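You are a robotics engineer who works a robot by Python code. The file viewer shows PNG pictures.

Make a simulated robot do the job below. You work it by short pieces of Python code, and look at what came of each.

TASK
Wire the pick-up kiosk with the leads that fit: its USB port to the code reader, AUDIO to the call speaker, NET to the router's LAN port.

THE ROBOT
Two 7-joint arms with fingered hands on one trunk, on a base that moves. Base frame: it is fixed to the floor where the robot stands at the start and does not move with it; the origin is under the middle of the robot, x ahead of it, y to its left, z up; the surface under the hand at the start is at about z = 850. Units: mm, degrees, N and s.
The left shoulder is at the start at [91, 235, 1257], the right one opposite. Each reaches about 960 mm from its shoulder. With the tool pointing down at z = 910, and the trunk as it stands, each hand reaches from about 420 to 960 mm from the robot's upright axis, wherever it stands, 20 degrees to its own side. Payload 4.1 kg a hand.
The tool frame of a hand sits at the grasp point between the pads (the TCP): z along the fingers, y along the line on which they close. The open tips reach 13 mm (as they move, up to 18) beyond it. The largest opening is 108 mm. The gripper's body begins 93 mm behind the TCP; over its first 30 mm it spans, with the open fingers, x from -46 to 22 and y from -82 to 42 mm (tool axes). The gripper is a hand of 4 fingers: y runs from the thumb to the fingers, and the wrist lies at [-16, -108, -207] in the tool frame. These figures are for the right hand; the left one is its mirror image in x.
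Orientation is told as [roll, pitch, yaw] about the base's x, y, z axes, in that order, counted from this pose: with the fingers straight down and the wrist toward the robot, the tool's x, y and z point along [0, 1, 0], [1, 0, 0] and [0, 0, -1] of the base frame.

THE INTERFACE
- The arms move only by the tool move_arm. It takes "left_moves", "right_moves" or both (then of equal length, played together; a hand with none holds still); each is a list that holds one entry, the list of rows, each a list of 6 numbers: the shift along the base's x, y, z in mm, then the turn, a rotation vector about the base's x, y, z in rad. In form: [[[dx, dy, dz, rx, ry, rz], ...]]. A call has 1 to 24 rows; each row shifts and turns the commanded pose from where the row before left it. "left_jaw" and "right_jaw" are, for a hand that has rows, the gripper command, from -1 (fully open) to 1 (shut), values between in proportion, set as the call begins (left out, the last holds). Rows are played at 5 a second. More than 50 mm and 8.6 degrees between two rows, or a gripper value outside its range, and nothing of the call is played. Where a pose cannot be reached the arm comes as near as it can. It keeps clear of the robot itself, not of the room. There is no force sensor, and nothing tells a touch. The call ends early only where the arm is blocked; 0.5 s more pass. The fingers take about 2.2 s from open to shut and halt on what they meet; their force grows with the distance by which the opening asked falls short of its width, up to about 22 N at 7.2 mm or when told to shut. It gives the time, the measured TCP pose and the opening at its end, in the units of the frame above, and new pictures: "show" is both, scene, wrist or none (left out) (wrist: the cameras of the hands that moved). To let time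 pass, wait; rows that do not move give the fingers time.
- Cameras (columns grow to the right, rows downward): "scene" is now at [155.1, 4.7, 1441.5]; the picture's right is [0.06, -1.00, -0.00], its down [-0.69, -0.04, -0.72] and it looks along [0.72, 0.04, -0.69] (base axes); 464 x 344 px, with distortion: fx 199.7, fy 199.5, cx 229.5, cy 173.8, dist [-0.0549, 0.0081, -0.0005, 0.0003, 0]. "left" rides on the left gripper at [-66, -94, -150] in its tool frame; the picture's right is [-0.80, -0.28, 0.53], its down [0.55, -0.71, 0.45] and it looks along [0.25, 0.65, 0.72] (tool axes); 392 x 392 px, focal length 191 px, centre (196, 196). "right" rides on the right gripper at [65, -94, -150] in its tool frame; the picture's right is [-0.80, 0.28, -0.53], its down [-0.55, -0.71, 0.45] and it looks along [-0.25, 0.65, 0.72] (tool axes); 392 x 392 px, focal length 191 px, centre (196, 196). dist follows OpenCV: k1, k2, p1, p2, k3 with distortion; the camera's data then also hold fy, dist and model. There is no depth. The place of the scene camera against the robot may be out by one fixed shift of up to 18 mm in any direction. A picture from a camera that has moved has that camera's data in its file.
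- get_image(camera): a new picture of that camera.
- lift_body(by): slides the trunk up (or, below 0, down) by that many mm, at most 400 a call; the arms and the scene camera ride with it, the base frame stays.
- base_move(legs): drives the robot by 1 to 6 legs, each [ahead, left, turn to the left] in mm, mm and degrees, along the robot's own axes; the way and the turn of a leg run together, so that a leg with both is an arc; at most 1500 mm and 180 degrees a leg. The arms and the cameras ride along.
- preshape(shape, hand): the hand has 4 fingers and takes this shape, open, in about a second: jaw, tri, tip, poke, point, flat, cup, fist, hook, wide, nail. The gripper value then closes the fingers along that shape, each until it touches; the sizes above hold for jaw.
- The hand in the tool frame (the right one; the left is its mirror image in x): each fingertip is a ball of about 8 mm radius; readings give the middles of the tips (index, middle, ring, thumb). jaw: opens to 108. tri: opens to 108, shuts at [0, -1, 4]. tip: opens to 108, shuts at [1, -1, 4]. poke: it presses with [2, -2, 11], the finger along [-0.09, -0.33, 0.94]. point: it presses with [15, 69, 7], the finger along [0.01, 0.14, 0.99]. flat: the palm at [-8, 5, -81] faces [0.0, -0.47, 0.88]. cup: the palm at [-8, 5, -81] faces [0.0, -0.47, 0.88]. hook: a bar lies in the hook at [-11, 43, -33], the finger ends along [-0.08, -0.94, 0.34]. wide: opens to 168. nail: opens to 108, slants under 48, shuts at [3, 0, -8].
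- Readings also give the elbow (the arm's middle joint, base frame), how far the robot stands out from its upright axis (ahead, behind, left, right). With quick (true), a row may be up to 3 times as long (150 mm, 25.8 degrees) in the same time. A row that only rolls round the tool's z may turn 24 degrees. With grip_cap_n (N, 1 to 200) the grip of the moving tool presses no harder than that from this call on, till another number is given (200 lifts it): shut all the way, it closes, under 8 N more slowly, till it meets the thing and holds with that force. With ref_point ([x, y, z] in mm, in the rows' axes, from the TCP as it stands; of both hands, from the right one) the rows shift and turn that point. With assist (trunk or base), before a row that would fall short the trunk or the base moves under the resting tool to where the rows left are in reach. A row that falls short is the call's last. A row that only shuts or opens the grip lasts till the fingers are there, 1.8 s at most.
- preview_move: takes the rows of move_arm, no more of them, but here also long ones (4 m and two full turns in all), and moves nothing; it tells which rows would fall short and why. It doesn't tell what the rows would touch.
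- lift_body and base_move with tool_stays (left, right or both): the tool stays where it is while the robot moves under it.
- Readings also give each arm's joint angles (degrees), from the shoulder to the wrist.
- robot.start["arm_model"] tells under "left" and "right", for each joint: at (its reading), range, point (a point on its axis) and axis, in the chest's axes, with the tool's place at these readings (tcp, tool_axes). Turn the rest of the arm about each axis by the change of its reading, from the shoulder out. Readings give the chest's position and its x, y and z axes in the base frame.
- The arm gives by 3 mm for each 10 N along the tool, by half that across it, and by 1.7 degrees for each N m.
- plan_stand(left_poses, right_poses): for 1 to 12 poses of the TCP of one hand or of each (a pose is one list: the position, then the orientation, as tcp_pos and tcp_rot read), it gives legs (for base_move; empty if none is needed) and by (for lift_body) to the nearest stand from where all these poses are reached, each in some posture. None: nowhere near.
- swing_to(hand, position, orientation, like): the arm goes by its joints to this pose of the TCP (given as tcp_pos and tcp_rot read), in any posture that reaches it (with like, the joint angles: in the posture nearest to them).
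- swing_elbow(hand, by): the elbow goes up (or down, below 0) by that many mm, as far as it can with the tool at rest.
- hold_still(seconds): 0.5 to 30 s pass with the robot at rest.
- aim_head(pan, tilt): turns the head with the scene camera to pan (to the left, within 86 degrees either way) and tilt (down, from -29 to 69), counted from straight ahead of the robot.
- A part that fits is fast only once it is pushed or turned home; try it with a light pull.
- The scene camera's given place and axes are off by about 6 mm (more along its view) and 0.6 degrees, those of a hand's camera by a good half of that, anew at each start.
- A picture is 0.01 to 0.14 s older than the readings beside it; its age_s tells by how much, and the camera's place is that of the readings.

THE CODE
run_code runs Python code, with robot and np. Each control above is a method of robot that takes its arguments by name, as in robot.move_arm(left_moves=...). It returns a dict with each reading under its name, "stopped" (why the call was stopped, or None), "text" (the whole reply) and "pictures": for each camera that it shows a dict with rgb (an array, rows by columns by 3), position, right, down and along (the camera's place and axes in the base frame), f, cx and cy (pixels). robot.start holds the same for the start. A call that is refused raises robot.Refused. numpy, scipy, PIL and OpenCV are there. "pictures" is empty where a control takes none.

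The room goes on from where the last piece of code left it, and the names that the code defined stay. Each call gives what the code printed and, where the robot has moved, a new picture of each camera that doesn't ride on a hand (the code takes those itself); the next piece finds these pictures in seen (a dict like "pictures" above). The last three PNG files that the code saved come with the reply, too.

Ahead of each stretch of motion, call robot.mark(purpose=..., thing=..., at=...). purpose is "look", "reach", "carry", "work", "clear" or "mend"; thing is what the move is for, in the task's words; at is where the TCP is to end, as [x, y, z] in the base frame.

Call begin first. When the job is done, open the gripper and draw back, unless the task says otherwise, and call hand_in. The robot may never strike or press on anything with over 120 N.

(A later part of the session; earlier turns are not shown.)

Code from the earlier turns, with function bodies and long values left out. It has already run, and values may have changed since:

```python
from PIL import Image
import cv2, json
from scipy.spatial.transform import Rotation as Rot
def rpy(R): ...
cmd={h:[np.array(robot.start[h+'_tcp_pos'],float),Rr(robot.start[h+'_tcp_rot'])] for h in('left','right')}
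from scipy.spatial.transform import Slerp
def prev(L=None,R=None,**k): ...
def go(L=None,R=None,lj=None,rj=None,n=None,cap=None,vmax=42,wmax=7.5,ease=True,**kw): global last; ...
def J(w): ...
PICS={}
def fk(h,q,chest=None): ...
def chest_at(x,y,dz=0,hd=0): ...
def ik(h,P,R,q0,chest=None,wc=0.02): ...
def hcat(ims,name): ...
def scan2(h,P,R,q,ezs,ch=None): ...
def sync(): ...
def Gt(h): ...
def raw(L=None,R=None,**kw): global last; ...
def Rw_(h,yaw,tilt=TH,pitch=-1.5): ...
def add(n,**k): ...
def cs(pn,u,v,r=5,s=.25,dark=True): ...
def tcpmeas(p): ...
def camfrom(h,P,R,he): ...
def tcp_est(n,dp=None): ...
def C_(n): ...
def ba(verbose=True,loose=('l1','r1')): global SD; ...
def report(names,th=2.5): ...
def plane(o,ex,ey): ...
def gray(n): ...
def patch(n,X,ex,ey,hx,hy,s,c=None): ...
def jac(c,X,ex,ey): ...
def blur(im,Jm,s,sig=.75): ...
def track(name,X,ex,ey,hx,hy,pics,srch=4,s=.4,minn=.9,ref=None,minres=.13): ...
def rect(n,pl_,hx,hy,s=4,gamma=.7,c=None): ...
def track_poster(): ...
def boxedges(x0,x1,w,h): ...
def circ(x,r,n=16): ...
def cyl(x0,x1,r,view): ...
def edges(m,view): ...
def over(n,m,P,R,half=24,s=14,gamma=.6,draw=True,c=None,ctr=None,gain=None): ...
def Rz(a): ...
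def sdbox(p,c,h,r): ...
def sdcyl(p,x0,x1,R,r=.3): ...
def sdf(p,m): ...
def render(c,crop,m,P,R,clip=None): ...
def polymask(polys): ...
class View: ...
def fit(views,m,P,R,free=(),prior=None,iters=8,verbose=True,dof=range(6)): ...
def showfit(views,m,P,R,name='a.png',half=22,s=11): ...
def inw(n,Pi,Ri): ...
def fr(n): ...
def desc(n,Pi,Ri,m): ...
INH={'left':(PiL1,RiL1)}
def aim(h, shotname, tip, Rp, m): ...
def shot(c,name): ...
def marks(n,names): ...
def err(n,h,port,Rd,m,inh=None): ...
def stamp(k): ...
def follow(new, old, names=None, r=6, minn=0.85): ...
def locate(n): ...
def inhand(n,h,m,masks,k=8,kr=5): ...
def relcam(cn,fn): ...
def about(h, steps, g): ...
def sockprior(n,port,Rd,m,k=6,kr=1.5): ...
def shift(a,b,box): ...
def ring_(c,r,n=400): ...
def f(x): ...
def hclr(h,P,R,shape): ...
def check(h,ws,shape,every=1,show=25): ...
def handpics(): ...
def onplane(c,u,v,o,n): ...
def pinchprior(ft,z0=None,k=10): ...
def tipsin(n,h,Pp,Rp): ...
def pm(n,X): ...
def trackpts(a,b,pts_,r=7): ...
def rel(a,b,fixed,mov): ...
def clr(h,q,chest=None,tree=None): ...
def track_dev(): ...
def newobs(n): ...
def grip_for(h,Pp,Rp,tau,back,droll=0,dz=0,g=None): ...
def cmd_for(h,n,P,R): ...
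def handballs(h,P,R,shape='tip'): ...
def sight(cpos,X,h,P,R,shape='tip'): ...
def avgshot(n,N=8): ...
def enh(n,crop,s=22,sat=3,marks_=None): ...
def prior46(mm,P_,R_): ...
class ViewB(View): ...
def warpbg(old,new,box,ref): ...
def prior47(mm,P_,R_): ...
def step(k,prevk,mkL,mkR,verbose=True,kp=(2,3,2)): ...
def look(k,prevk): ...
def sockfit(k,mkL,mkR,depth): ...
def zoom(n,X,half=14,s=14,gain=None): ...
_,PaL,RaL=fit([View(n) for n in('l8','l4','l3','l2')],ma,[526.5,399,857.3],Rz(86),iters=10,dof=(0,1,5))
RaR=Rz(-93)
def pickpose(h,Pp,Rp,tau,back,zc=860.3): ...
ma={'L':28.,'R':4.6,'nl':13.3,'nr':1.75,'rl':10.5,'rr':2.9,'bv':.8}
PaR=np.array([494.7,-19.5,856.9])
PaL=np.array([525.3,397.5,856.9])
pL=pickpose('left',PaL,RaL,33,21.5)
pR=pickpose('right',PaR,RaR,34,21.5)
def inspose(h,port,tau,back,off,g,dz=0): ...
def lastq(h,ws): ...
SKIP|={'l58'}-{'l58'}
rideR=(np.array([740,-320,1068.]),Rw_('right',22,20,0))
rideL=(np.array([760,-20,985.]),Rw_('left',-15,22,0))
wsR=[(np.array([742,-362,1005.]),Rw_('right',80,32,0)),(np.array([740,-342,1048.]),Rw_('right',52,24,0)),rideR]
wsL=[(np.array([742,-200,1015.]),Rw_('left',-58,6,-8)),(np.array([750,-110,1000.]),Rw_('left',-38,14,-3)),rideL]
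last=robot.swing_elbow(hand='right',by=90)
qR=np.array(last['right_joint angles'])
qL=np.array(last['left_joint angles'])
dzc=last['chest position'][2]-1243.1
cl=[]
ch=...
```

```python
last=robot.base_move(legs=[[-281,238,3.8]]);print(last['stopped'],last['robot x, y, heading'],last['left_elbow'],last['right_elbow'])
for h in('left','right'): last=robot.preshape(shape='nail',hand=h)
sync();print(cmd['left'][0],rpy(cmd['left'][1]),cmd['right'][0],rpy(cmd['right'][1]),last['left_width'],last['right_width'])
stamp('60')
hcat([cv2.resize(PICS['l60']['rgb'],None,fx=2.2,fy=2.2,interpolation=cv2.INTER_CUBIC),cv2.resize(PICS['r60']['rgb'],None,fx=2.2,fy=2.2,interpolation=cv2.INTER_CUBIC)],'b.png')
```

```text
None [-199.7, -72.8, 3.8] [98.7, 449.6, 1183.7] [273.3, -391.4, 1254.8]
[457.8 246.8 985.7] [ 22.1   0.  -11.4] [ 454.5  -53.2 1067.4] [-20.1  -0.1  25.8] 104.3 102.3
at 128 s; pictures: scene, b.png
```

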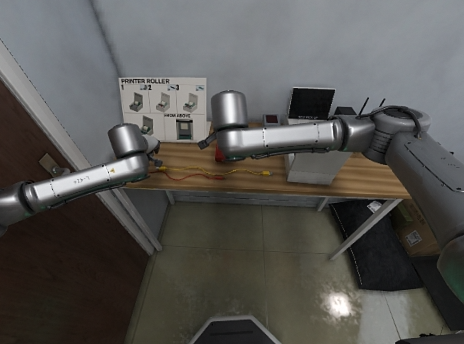

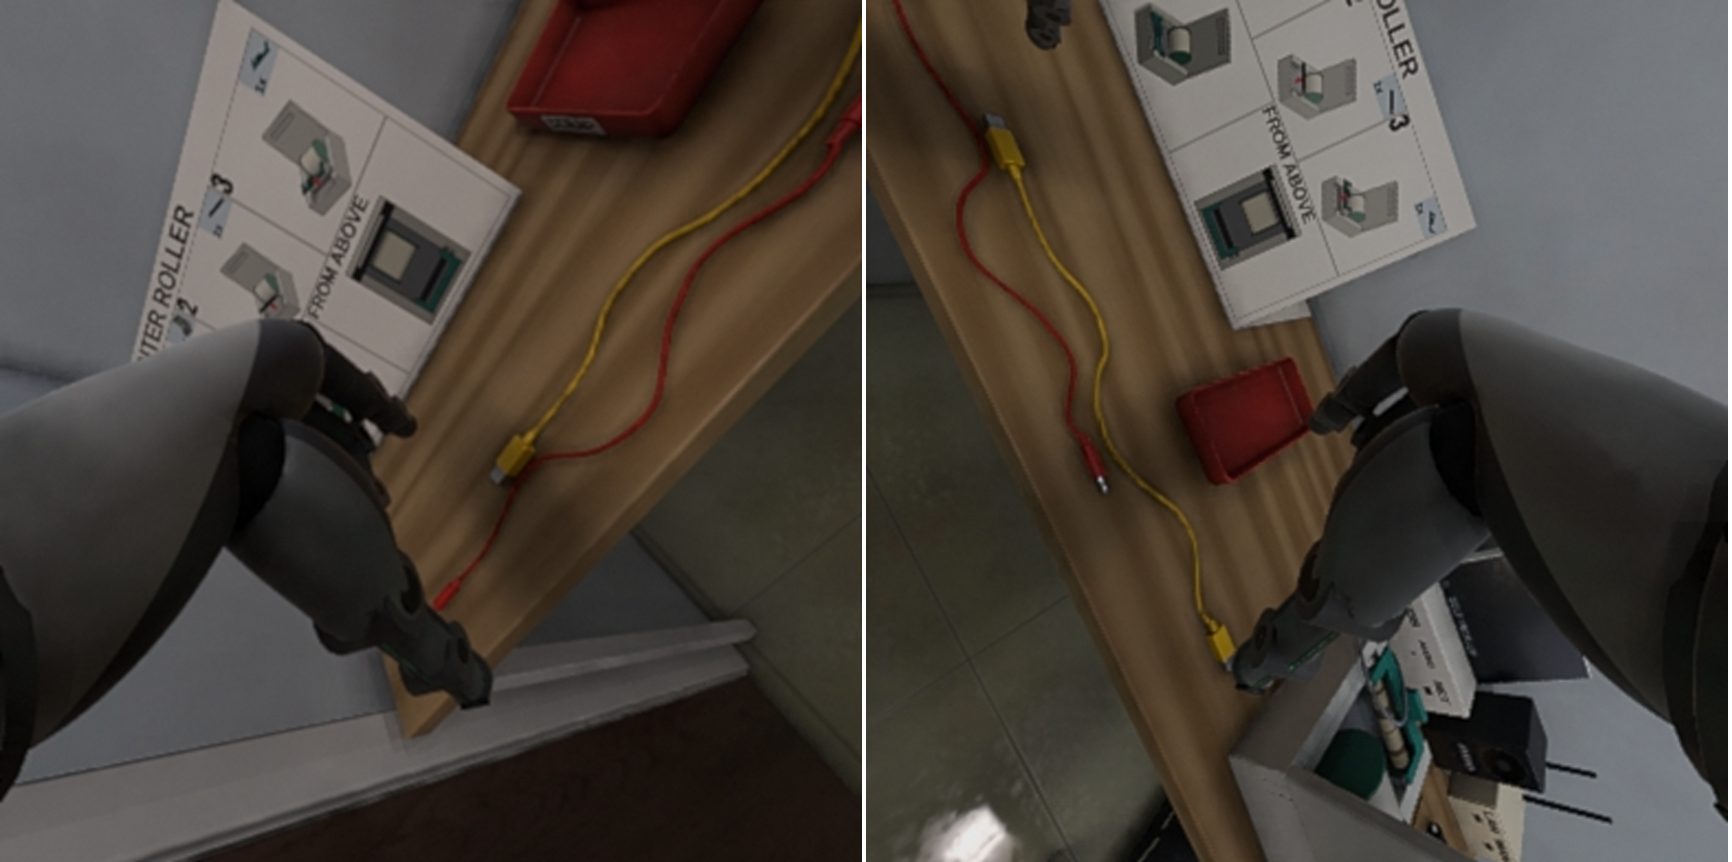

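```python
def pre(p,d,up=0): return (p[0]-p[1][:,2]*d+[0,0,up],p[1])
def mid(a,b,t,dz=0): return (a[0]*(1-t)+b[0]*t+[0,0,dz],Slerp([0,1],Rot.from_matrix([a[1],b[1]]))(min(1,t*1.1)).as_matrix())
aL=pre(pL,18,16);aR=pre(pR,18,16)
wsL=[mid(cmd['left'],aL,.65,12),aL];wsR=[mid(cmd['right'],aR,.65,8),aR]
check('left',wsL+[pL],'nail',every=2);check('right',wsR+[pR],'nail',every=2)
r=prev(L=wsL+[pL],R=wsR+[pR])
robot.mark(purpose='reach',thing='audio lead plugs',at=pR[0].round().tolist())
go(L=wsL,R=wsR,lj=J(20),rj=J(19),cap=200,vmax=30)
print(last['left_elbow'],last['right_elbow'],last['left_fingertips'],last['right_fingertips'])
stamp('61');avgshot('l61',3);avgshot('r61',3)
hcat([over('l61',ma,PaL,RaL,30,12),over('r61',ma,PaR,RaR,30,12)],'a.png')
hcat([cv2.resize(PICS['l61']['rgb'],None,fx=2.2,fy=2.2,interpolation=cv2.INTER_CUBIC),cv2.resize(PICS['r61']['rgb'],None,fx=2.2,fy=2.2,interpolation=cv2.INTER_CUBIC)],'b.png')
```

```text
0 [468. 266. 976.] e 0 m 36 lid 451 ez [ 109.  455. 1216.] {}
2 [500. 328. 933.] e 0 m 49 lid 473 ez [ 114.  443. 1196.] {}
4 [524. 377. 873.] e 0 m 56 lid 497 ez [ 108.  416. 1140.] {}
5 [524. 382. 854.] e 0 m 58 lid 499 ez [ 102.  406. 1120.] {}
0 [ 459.  -46. 1050.] e 0 m 36 lid 184 ez [ 290. -356. 1339.] {}
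2 [476. -23. 981.] e 0 m 32 lid 176 ez [ 292. -265. 1312.] {}
4 [494.   2. 909.] e 0 m 27 lid 168 ez [ 262. -187. 1228.] {}
6 [496.  -4. 854.] e 0 m 21 lid 174 ez [ 229. -168. 1162.] {}
7 every row is in reach
left fingertips at the last pose, as now bent (base frame): [[585.0, 378.0, 852.0], [518.0, 362.0, 903.0], [515.0, 372.0, 919.0], [463.0, 392.0, 856.0]]
right fingertips at the last pose, as now bent (base frame): [[553.0, -10.0, 852.0], [491.0, 16.0, 903.0], [488.0, 7.0, 920.0], [434.0, -9.0, 857.0]]
left n 8 pos [524.4 373.4 885.6] rot [32.8, 0.1, -4.0] err [0.8 1.3 0.5] [-0.2  0.1 -0.1] w 21.8
right n 8 pos [495.3   5.3 888.2] rot [-34.1, 0.0, -3.1] err [-0.7 -0.7  3.2] [-0.1  0.  -0.1] w 21.4
[103.7, 423.2, 1148.9] [234.5, -176.9, 1163.9] [[-2.8, 17.2, -7.2], [10.6, -3.2, -51.2], [26.5, -8.0, -59.9], [0.2, -20.2, -9.8]] [[1.9, 17.7, -7.3], [-8.5, -4.2, -51.2], [-27.3, -6.9, -59.8], [1.1, -19.3, -9.2]]
at 130 s; pictures: scene, a.png, b.png
```

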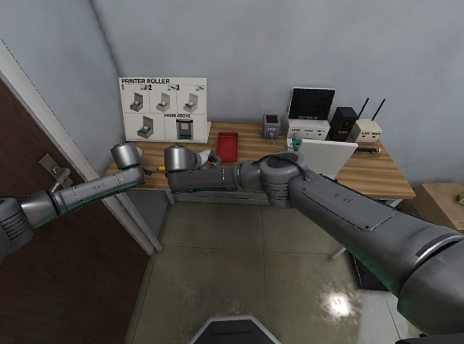

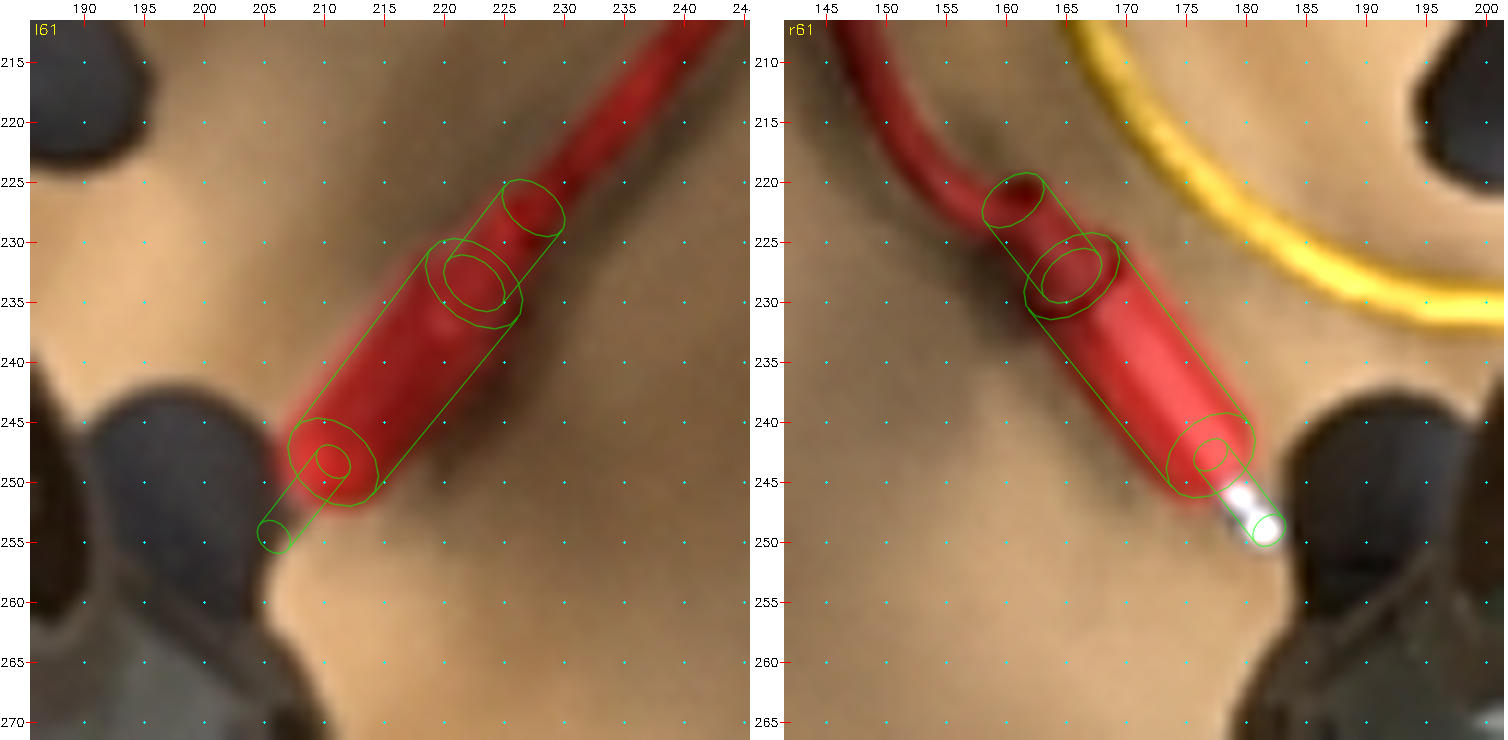

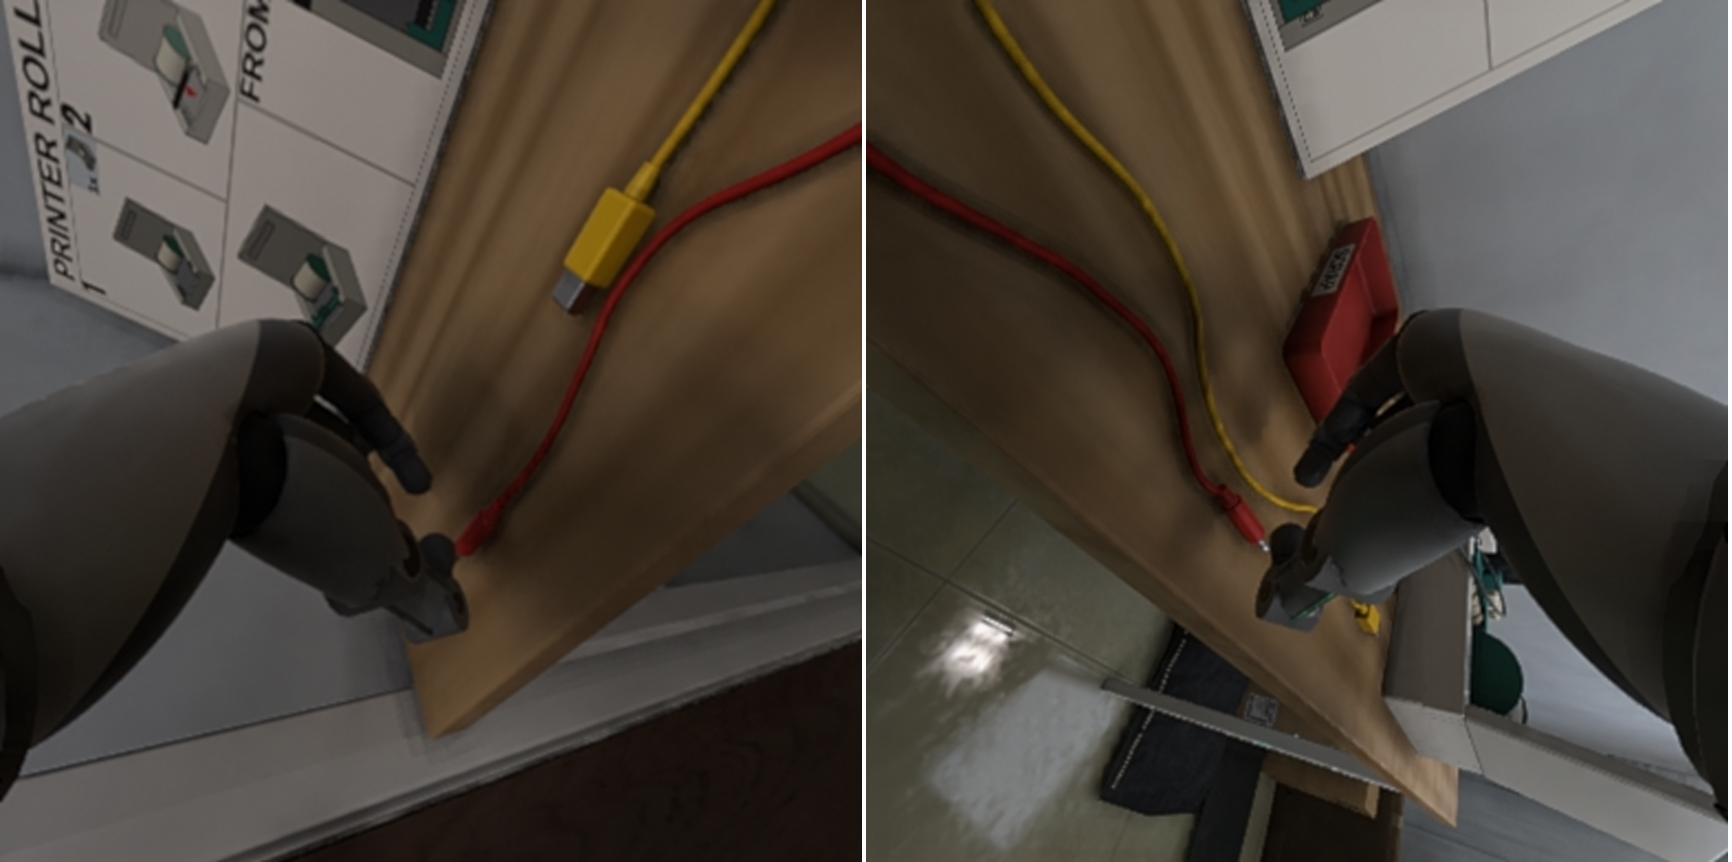

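```python
tl61=[[(189,246),(197,240.5),(204,243),(206.5,249),(206,262),(189,262)]];tr61=[[(183,244),(191,240),(200,243),(200,262),(183.5,262)]]
_,PaL,RaL=fit([View('l61',tl61)],ma,PaL,RaL,dof=(0,1,5));_,PaR,RaR=fit([View('r61',tr61)],ma,PaR,RaR,dof=(0,1,5))
pL=pickpose('left',PaL,RaL,33,21.5);pR=pickpose('right',PaR,RaR,34,21.5);pR=(pR[0]+[-1.3,0,0],pR[1]);pL=(pL[0]+[.8,0,0],pL[1])
cL=cmd_for('left','l61',*pL);cR=cmd_for('right','r61',*pR);print(cL[0],cR[0])
go(L=[pre(cL,2,8)],R=[pre(cR,2,8)],rj=J(14),n=4)
stamp('62');avgshot('l62',3);avgshot('r62',3)
hcat([over('l62',ma,PaL,RaL,30,12),over('r62',ma,PaR,RaR,30,12)],'a.png')
tipsin('l62','left',PaL,RaL);tipsin('r62','right',PaR,RaR)
```

```text
it 5 P [525.88, 399.18, 856.9] rpy [0.0, 0.0, 85.5] {} sd [0.19, 0.08, 0.07]
it 2 P [494.13, -19.86, 856.9] rpy [0.0, 0.0, -93.6] {} sd [0.06, 0.04, 0.04]
[525.3 382.1 854. ] [494.6  -3.4 850.9]
left n 4 pos [523.9 379.8 864.3] rot [33.2, 0.1, -4.6] err [-1.3 -1.2  0.6] [ 0.   0.1 -0.2] w 19.9
right n 4 pos [494.1  -3.1 862.5] rot [-34.1, 0.1, -3.6] err [-0.5 -0.8  1.9] [-0.2  0.1 -0.1] w 14.7
ft [[-2.4, 18.4, -7.0], [-1.6, -17.4, -9.0]] in plug frame [[-24.9, -17.5, 12.0], [-25.3, 18.3, 14.1]]
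ft [[3.0, 14.8, -6.3], [1.3, -16.2, -8.9]] in plug frame [[-22.9, 13.6, 8.1], [-23.0, -17.4, 11.3]]
at 132 s; pictures: scene, a.png
```

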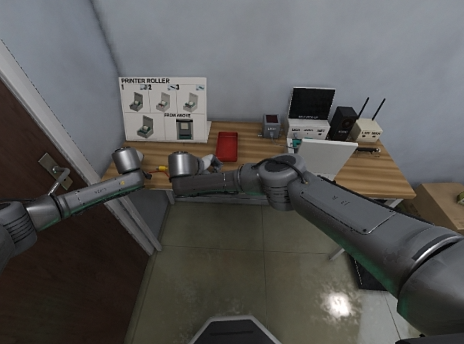

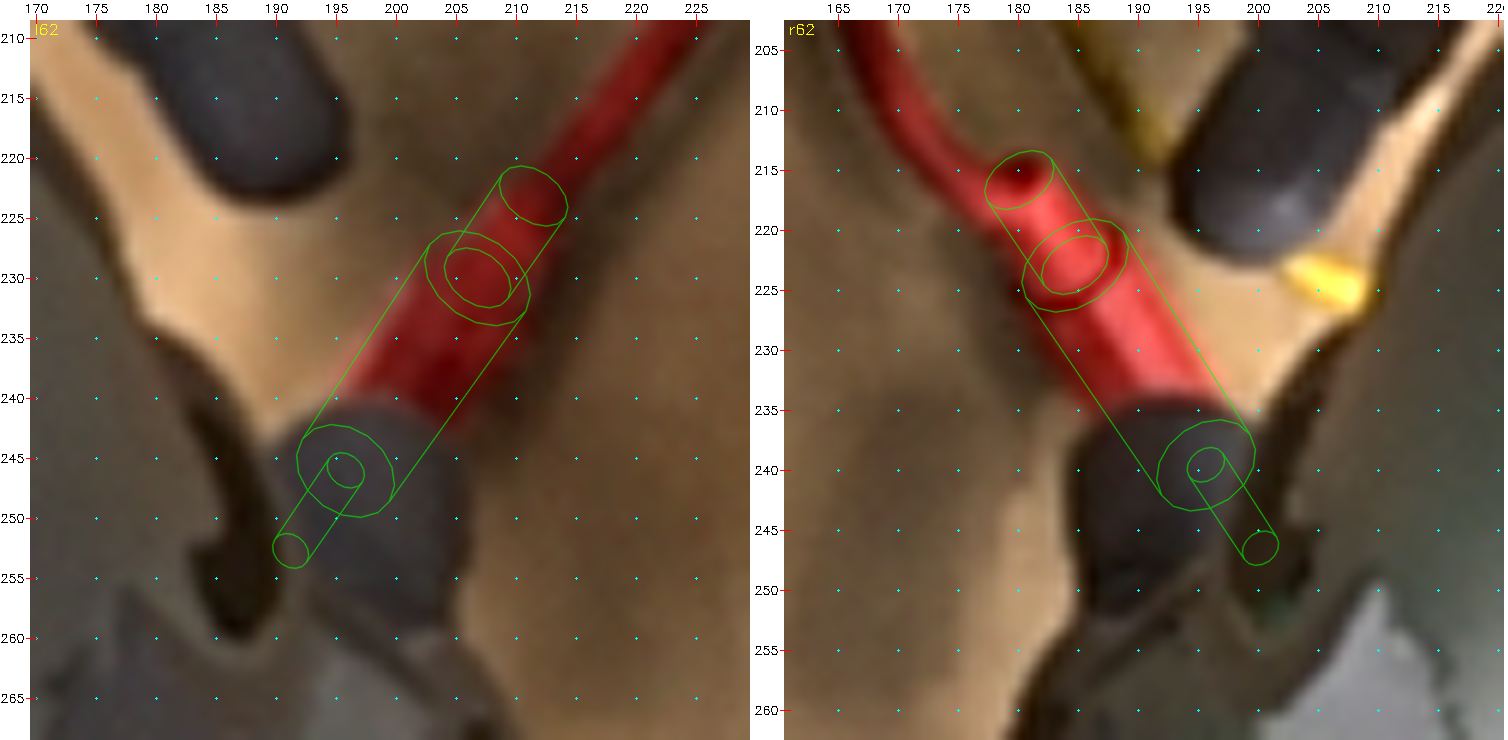

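```python
rvL=RaL[:,0]*-2.5;rvR=RaR[:,0]*2.5
for h,rv in(('left',rvL),('right',rvR)):
    dR=Rot.from_rotvec(np.radians(rv)).as_matrix();print(h,'thumb dz',((dR-np.eye(3))@cmd[h][1]@np.array([0,-17,0]))[2])
dL=RaL@np.array([2.8,-.3,-10]);dR_=RaR@np.array([1.,0,-7.5])
raw(L=about('left',[(dL*.55,rvL*.6),(dL*.3,rvL*.4),(dL*.15,rvL*0)],Gt('left')),R=about('right',[(dR_*.55,rvR*.6),(dR_*.3,rvR*.4),(dR_*.15,rvR*0)],Gt('right')))
stamp('63');avgshot('l63',3);avgshot('r63',3)
hcat([over('l63',ma,PaL,RaL,30,12),over('r63',ma,PaR,RaR,30,12)],'a.png')
tipsin('l63','left',PaL,RaL);tipsin('r63','right',PaR,RaR)
```

```text
left thumb dz -0.7415186692718162
right thumb dz -0.741523711875296
left pos [524.3 382.6 854. ] rot [33.1, -2.5, -4.5] err [-1.7 -1.1  0.3] [-0.1  0.  -0.1] w 20.0 [[-2.4, 18.4, -7.0], [-1.6, -17.4, -9.0]]
right pos [495.   -4.9 853.6] rot [-34.1, -2.6, -3.6] err [ 0.2 -1.6  0.5] [-0.2 -0.1 -0.1] w 14.6 [[3.0, 14.8, -6.3], [1.3, -16.2, -8.9]]
ft [[-2.4, 18.4, -7.0], [-1.6, -17.4, -9.0]] in plug frame [[-22.3, -18.2, 2.3], [-22.7, 17.7, 2.8]]
ft [[3.0, 14.8, -6.3], [1.3, -16.2, -8.9]] in plug frame [[-21.8, 14.4, 1.0], [-21.8, -16.7, 2.7]]
at 133 s; pictures: scene, a.png
```

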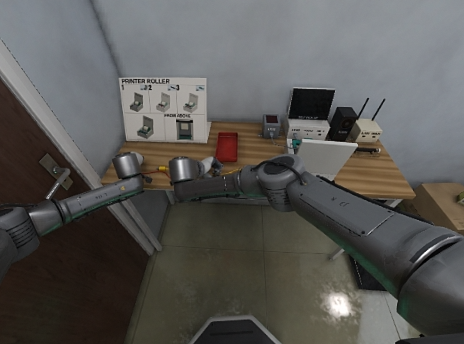

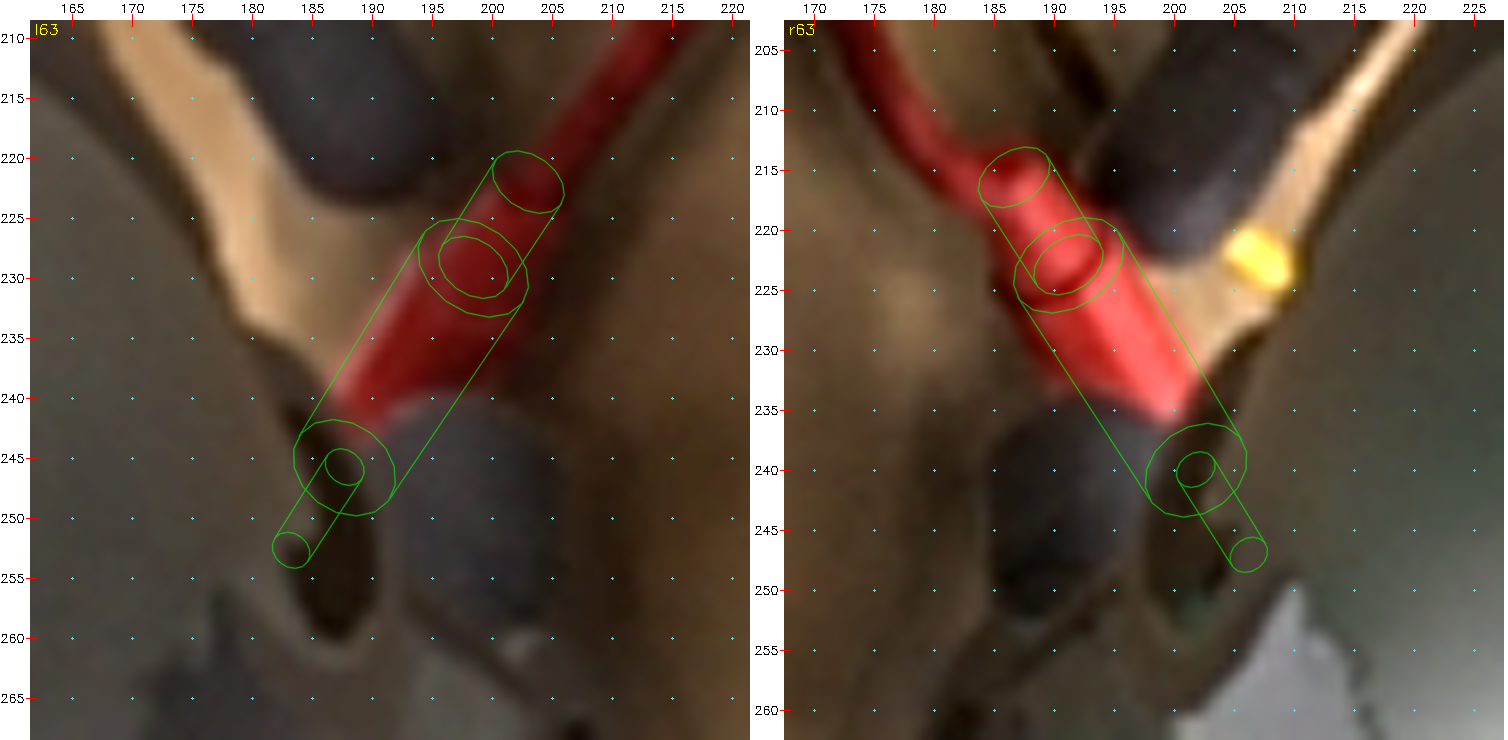

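```python
raw(L=[[0,0,-1.5]],R=[[0,0,-1.8]])
stamp('64')
print(shift('l63','l64',(196,216,212,238)),shift('r63','r64',(180,210,196,232)))
tipsin('l64','left',PaL,RaL);tipsin('r64','right',PaR,RaR)
robot.mark(purpose='reach',thing='audio lead plugs',at=cmd['right'][0].round().tolist())
raw(L=[[0,0,0]],R=[[0,0,0]],left_jaw=1,right_jaw=1,grip_cap_n=6)
stamp('65');avgshot('l65',3);avgshot('r65',3)
hcat([over('l65',ma,PaL,RaL,30,12),over('r65',ma,PaR,RaR,30,12)],'a.png')
tipsin('l65','left',PaL,RaL);tipsin('r65','right',PaR,RaR)
```

```text
left pos [524.8 382.5 853.7] rot [33.1, -2.6, -4.6] err [-1.2 -1.2  1.5] [-0.1 -0.1 -0.2] w 20.4 [[-2.1, 17.4, -6.6], [-1.6, -17.4, -9.0]]
right pos [494.6  -4.6 853.2] rot [-34.1, -2.8, -3.4] err [-0.2 -1.3  1.9] [-0.2 -0.3  0.1] w 15.5 [[1.7, 14.6, -7.6], [0.9, -15.7, -9.2]]
(np.float64(-0.2), np.float64(0.4), 0.94) (np.float64(0.8), np.float64(-0.1), 0.99)
ft [[-2.1, 17.4, -6.6], [-1.6, -17.4, -9.0]] in plug frame [[-21.8, -17.7, 1.8], [-22.7, 17.2, 2.5]]
ft [[1.7, 14.6, -7.6], [0.9, -15.7, -9.2]] in plug frame [[-20.2, 13.9, 2.8], [-20.3, -16.5, 3.1]]
left pos [526.2 381.7 853.6] rot [33.1, -2.6, -4.7] err [ 0.2 -2.   1.4] [-0.1 -0.1 -0.3] w 7.8 [[-3.4, 12.2, -6.7], [-1.1, -12.8, -8.2]]
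right pos [494.8  -3.  855.4] rot [-34.1, -2.8, -3.4] err [-0.   0.3  4.1] [-0.2 -0.3  0.1] w 1.8 [[2.5, 10.8, -6.1], [2.4, -11.1, -8.4]]
ft [[-3.4, 12.2, -6.7], [-1.1, -12.8, -8.2]] in plug frame [[-24.0, -13.1, 1.0], [-22.9, 12.0, 2.4]]
ft [[2.5, 10.8, -6.1], [2.4, -11.1, -8.4]] in plug frame [[-22.5, 10.3, 2.1], [-23.6, -11.6, 3.0]]
at 134 s; pictures: scene, a.png
```

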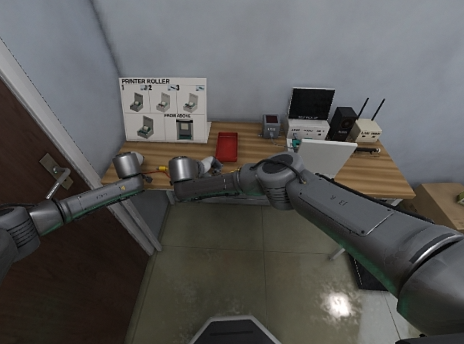

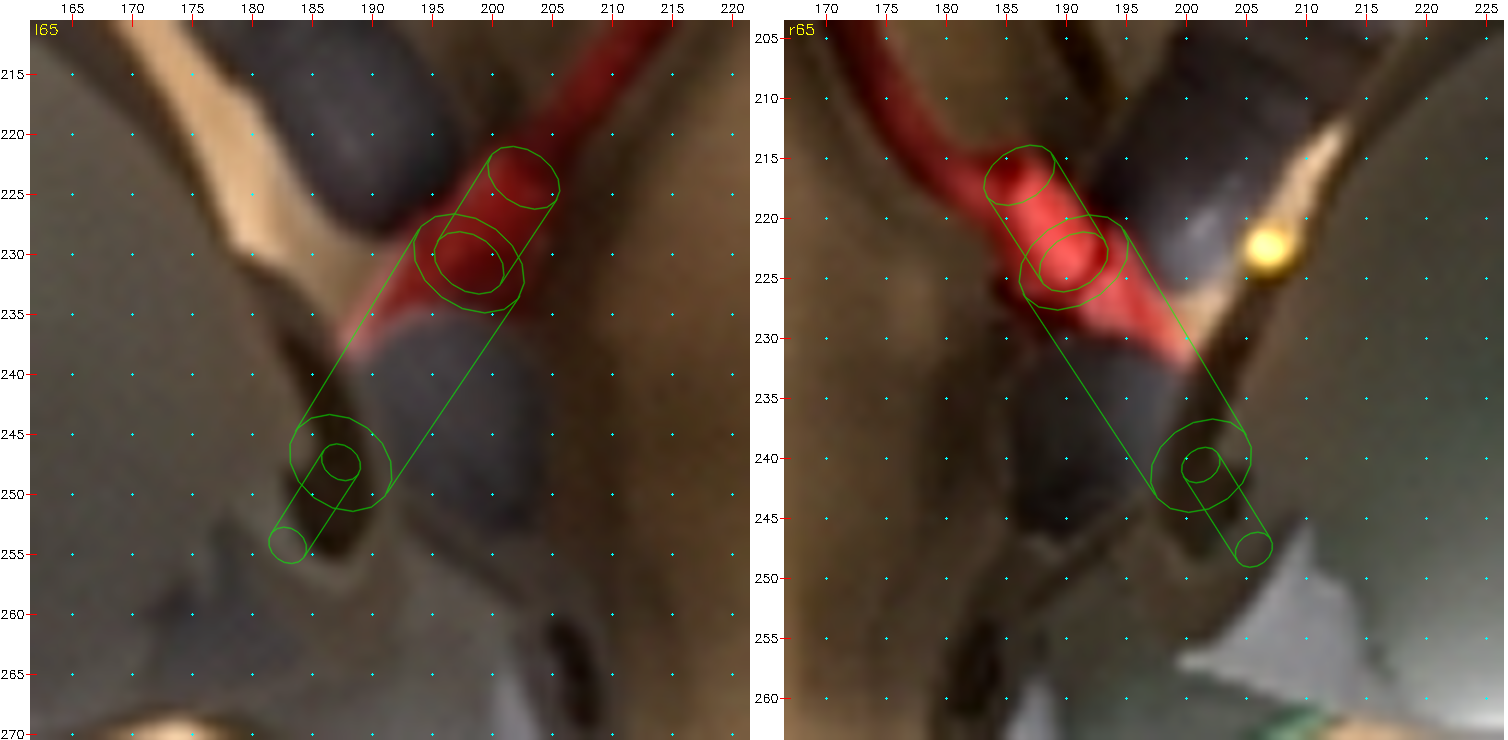

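```python
robot.mark(purpose='carry',thing='audio lead',at=[722,-599,887])
raw(L=[[0,0,1.5],[0,0,4],[0,0,7]],R=[[0,0,2],[0,0,4],[0,0,7]],grip_cap_n=11)
stamp('66');avgshot('l66',4);avgshot('r66',4)
for h,P_1,R_1 in(('left',PaL,RaL),('right',PaR,RaR)):
    P,R=tcp_est(h[0]+'64');INH[h]=(R.T@(P_1-P),R.T@R_1)
hcat([over(h[0]+'66',ma,*inw(h[0]+'66',*INH[h]),30,12) for h in('left','right')],'a.png')
hcat([cv2.resize(PICS['l66']['rgb'],None,fx=2.2,fy=2.2,interpolation=cv2.INTER_CUBIC),cv2.resize(PICS['r66']['rgb'],None,fx=2.2,fy=2.2,interpolation=cv2.INTER_CUBIC)],'b.png')
```

```text
left pos [526.2 383.5 864.3] rot [33.1, -2.6, -4.6] err [ 0.2 -0.2 -0.4] [-0.1 -0.1 -0.2] w 5.4 [[-2.6, 10.0, -7.9], [-2.4, -10.8, -8.6]]
right pos [493.6  -3.4 866.5] rot [-34.1, -2.6, -3.5] err [-1.2 -0.1  2.2] [-0.2 -0.1  0. ] w 5.1 [[3.5, 10.0, -8.5], [1.7, -11.0, -9.5]]
at 135 s; pictures: scene, a.png, b.png
```

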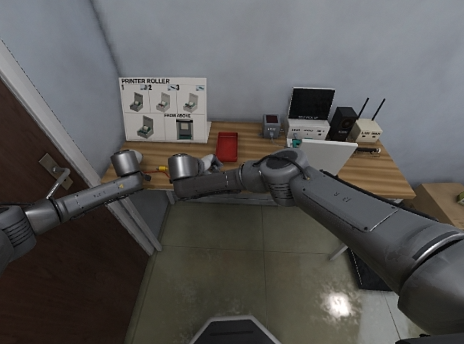

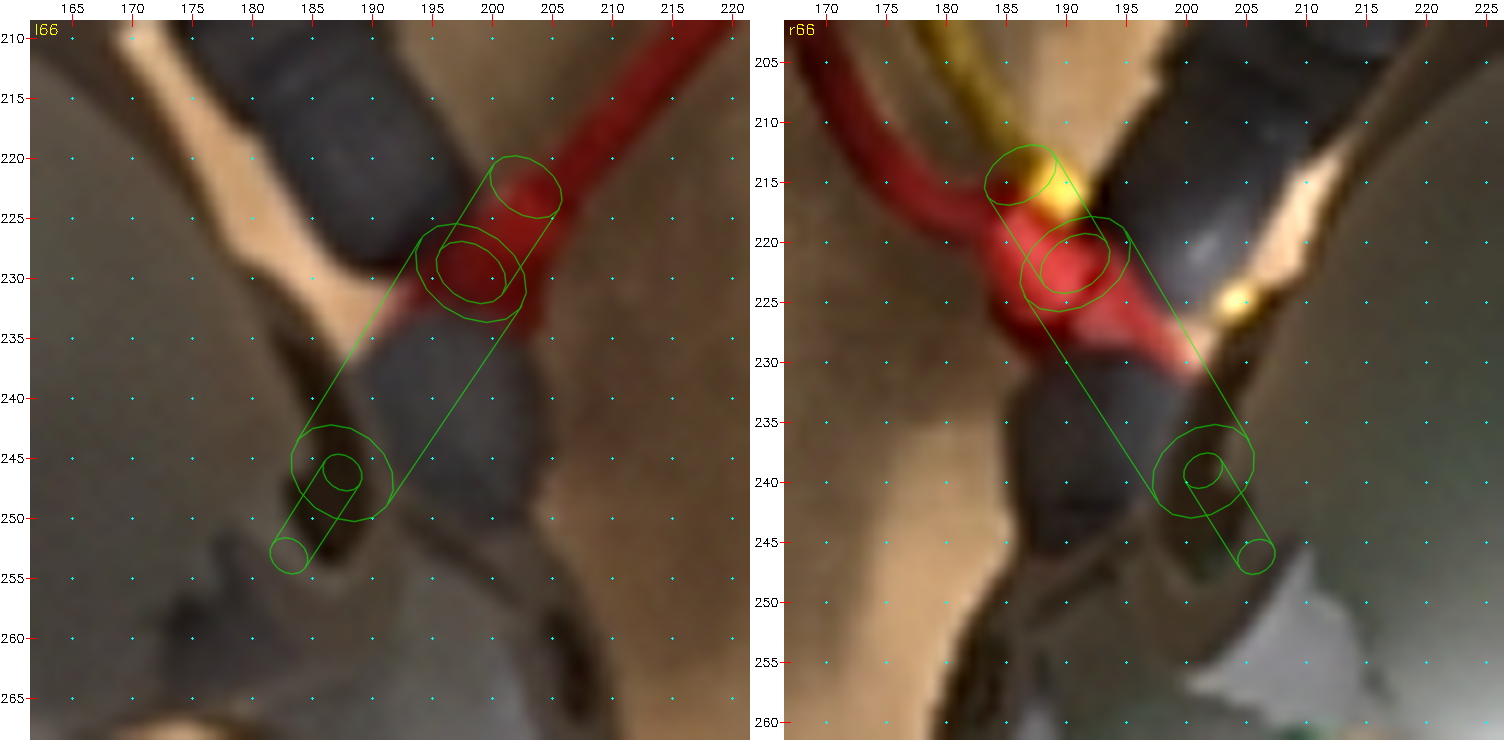

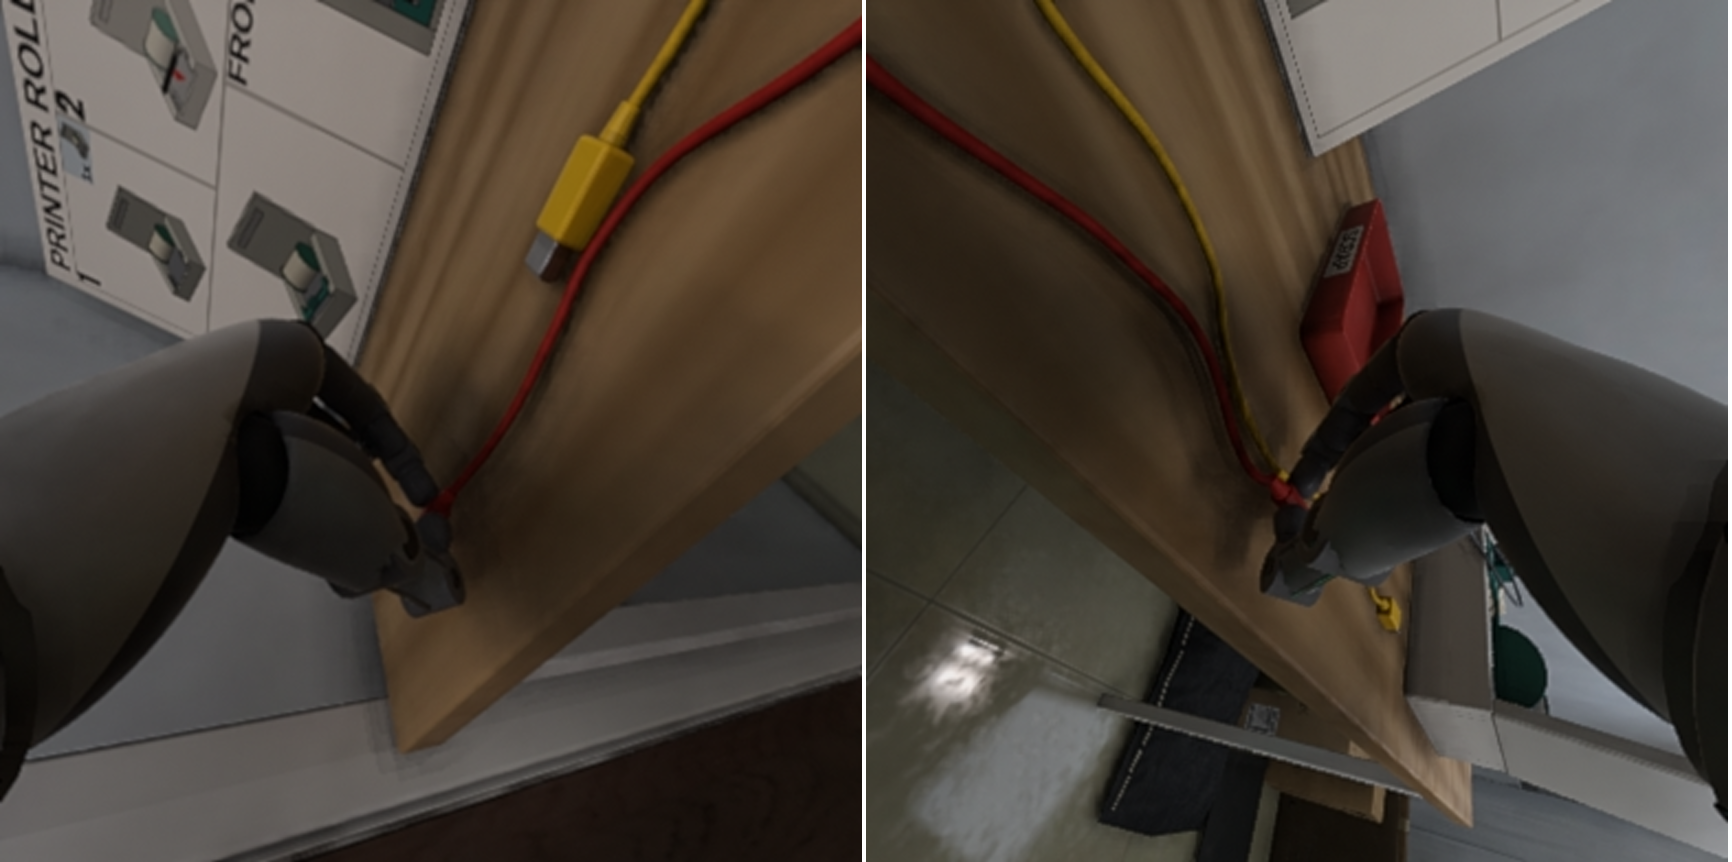

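```python
thLa=[[(188.5,238),(192,234.3),(196,232.6),(201,233),(203.5,237),(206,245),(206,262),(175,262),(175,229),(183,233)],[(176,210),(192,210),(198.5,221),(196.5,226),(193,230.2),(187,230)],[(205,221),(209,214),(216,217),(208,226)]]
thRa=[[(184.5,235),(187,230.7),(192,228.5),(197,229.5),(201,231.5),(206,226),(215,226),(215,260),(184,260)],[(191.5,217),(196,208),(210,208),(210,224),(202,227),(199,226),(195.5,221)],[(182.5,214),(182.5,222),(172,219),(172,208)],[(186.5,212),(192,212),(192,219),(188.5,217.5)]]
MK={'left':thLa,'right':thRa}
def audfit(n,h,masks=None,kp=6,kz=1.5,z0=1.5,kr=.15,extra=(),init=None,k0=.3,show=True):
    P0,R0_=init or INH[h];ft=FT[h]
    def pri(mm,P,R):
        t=(ft-P)@R;a=R[:,0];l=(ft[0]-ft[1]);l/=np.linalg.norm(l)
        return np.r_[t[:,1].mean()*kp,(t[:,2].mean()-z0)*kz,(a@l)*57*.5,(P-P0)*k0,Rot.from_matrix(R0_.T@R).as_rotvec()*57*kr]
    v=[View(n,masks or MK[h],fr(n),rgb=PICS[n].get('rgbf'))]+list(extra)
    _,P,R=fit(v,ma,P0,R0_,prior=pri,iters=16,dof=(0,1,2,4,5),verbose=False)
    s=-1 if h=='right' else 1;a=R[:,0]
    print(n,'tau',np.degrees(np.arctan2(a[2],s*a[0])).round(1),'yaw',np.degrees(np.arcsin(a[1])).round(1),'tips',((ft-P)@R).round(1).tolist(),'tip',(P+a*ma['nl']).round(1))
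    return v,P,R
FT={h:np.array(last[h+'_fingertips'])[[0,3]] for h in('left','right')}
ims=[]
for h in('left','right'):
    v,P,R=audfit(h[0]+'66',h);INH[h]=(P,R);showfit(v,ma,P,R,'t.png',half=18,s=14);ims.append(np.array(Image.open('t.png')))
hcat(ims,'a.png')
```

```text
l66 tau 29.6 yaw -0.6 tips [[-20.9, -10.5, 3.6], [-20.8, 10.3, 3.4]] tip [25.5 -1.1 11.7]
r66 tau 38.9 yaw 3.0 tips [[-20.1, 10.8, 3.0], [-20.4, -10.3, 3.8]] tip [-21.4   0.8  14.7]
at 135 s; pictures: t.png, a.png
```

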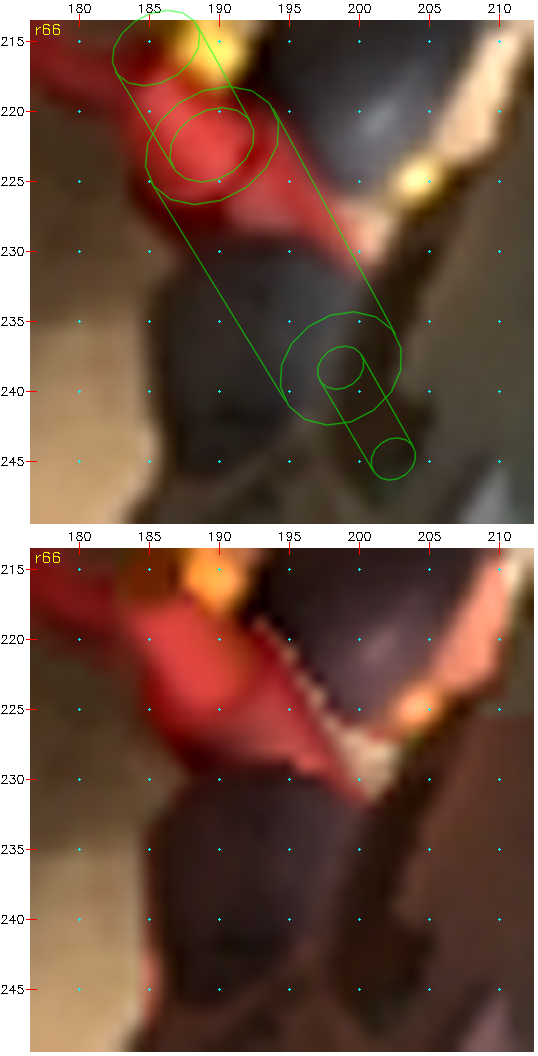

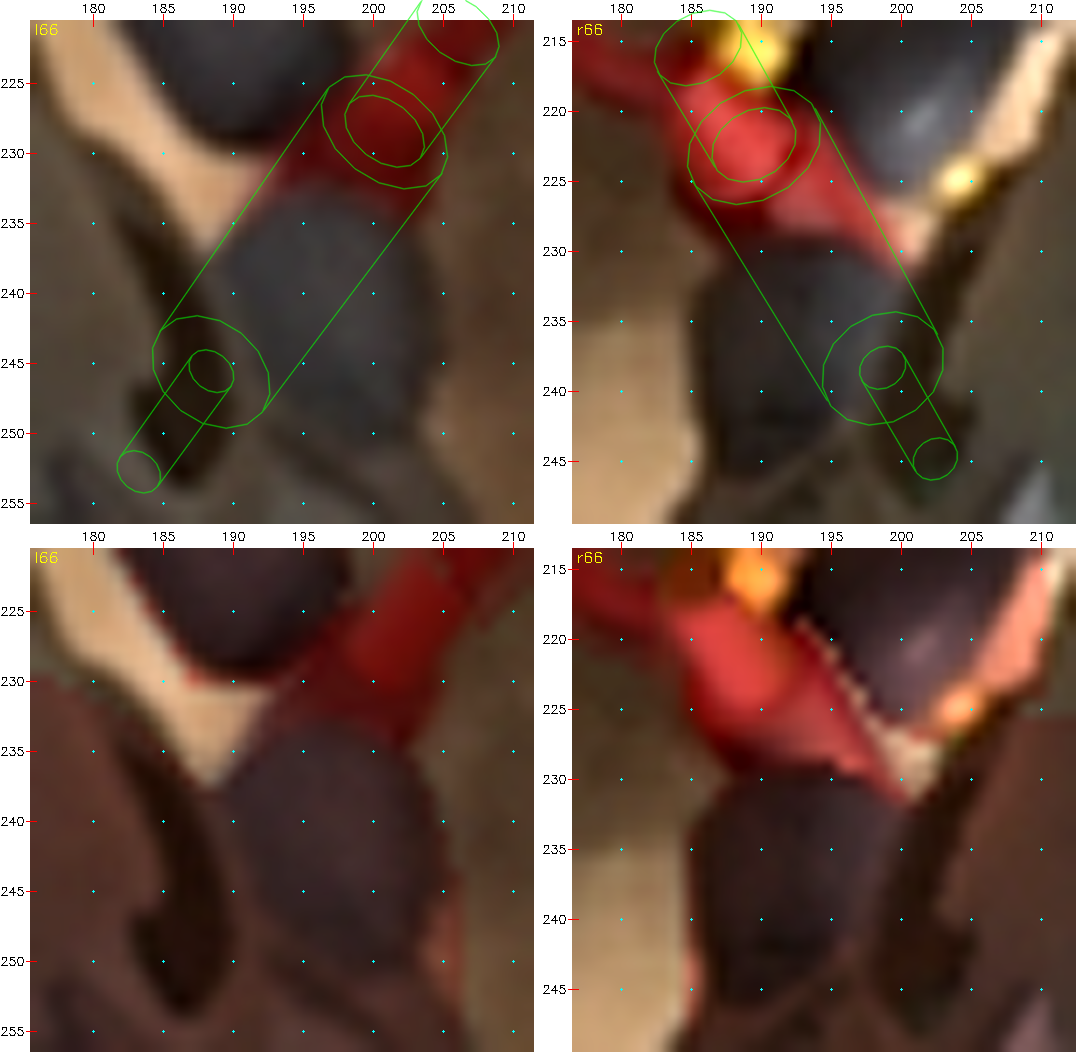

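```python
print(last['left_joint angles'],last['right_joint angles'],last['chest position'],last['robot x, y, heading'])
bx,by,bh=last['robot x, y, heading']
def relw(p,b=None):
    b=b or (bx,by,bh);return np.array([b[0],b[1],0])+Rz(b[2])@np.array(p,float)
qL=np.array(last['left_joint angles']);qR=np.array(last['right_joint angles'])
for rx,ry,z in((600,20,1080),(640,20,1080),(640,-20,1060),(680,0,1080)):
    rl=(relw([rx,ry+90,z]),Rw_('left',-80+bh,33,0));rr=(relw([rx,ry-90,z]),Rw_('right',78+bh,34,0))
    print(rx,ry,z)
    for h,p,q in(('left',rl,qL),('right',rr,qR)):
        q2=lastq(h,[p]);print('  ',h,q2.round(),fk(h,q2)[2][3].round());scan2(h,p[0].round(),p[1],q2,[1120,1200,1280])
```

```text
[42.6, 48.0, -66.0, 78.0, 9.1, -56.6, 47.8] [70.4, 0.2, -97.5, 55.5, 36.0, -89.9, 81.7] [-191.3, -71.0, 1311.5] [-199.6, -72.9, 3.8]
600 20 1080
   left [ 75.  65. -90. 130.  31. -39.  19.] [ 130.  461. 1333.]
left [ 392.   77. 1080.] [  95.  416. 1120.] e0 m13 c439/442 | [ 108.  453. 1200.] e0 m13 c446/449 | [ 121.  465. 1280.] e0 m13 c454/451
   right [ 72.  59. -86. 130.  29. -48.  22.] [ 219. -526. 1307.]
right [ 404. -103. 1080.] [ 177. -486. 1120.] e0 m14 c176/195 | [ 199. -520. 1200.] e0 m14 c174/195 | [ 215. -528. 1280.] e0 m14 c193/195
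640 20 1080
   left [ 60.  59. -67. 124.  44. -49.  -2.] [ 130.  452. 1252.]
left [ 432.   79. 1080.] [ 111.  400. 1120.] e0 m20 c420/421 | [ 123.  440. 1200.] e0 m20 c427/430 | [ 134.  453. 1280.] e0 m20 c435/438
   right [ 62.  54. -70. 123.  38. -52.   6.] [ 217. -516. 1249.]
right [ 444. -100. 1080.] [ 187. -471. 1120.] e0 m21 c162/171 | [ 208. -507. 1200.] e0 m21 c161/171 | [ 223. -517. 1280.] e0 m21 c168/170
640 -20 1060
   left [ 59.  52. -68. 122.  39. -52.   1.] [ 151.  421. 1224.]
left [ 434.   39. 1060.] [ 128.  381. 1120.] e0 m22 c382/385 | [ 146.  416. 1200.] e0 m22 c390/394 | [ 162.  425. 1280.] e0 m22 c399/397
   right [ 60.  59. -72. 124.  37. -47.   4.] [ 195. -546. 1252.]
right [ 446. -140. 1060.] [ 163. -506. 1120.] e0 m20 c164/142 | [ 183. -539. 1200.] e0 m20 c160/142 | [ 200. -546. 1280.] e0 m21 c152/142
680 0 1080
   left [ 60.  52. -63. 116.  48. -51.  -8.] [ 154.  421. 1230.]
left [ 473.   62. 1080.] [ 137.  370. 1120.] e0 m29 c387/387 | [ 149.  413. 1200.] e0 m28 c394/396 | [ 160.  427. 1280.] e0 m28 c402/406
   right [ 60.  52. -65. 117.  44. -51.  -4.] [ 215. -515. 1236.]
right [ 485. -118. 1080.] [ 190. -466. 1120.] e0 m28 c142/143 | [ 208. -507. 1200.] e0 m27 c145/143 | [ 222. -519. 1280.] e0 m27 c142/142
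at 135 s; pictures: none, as the robot has not moved
```

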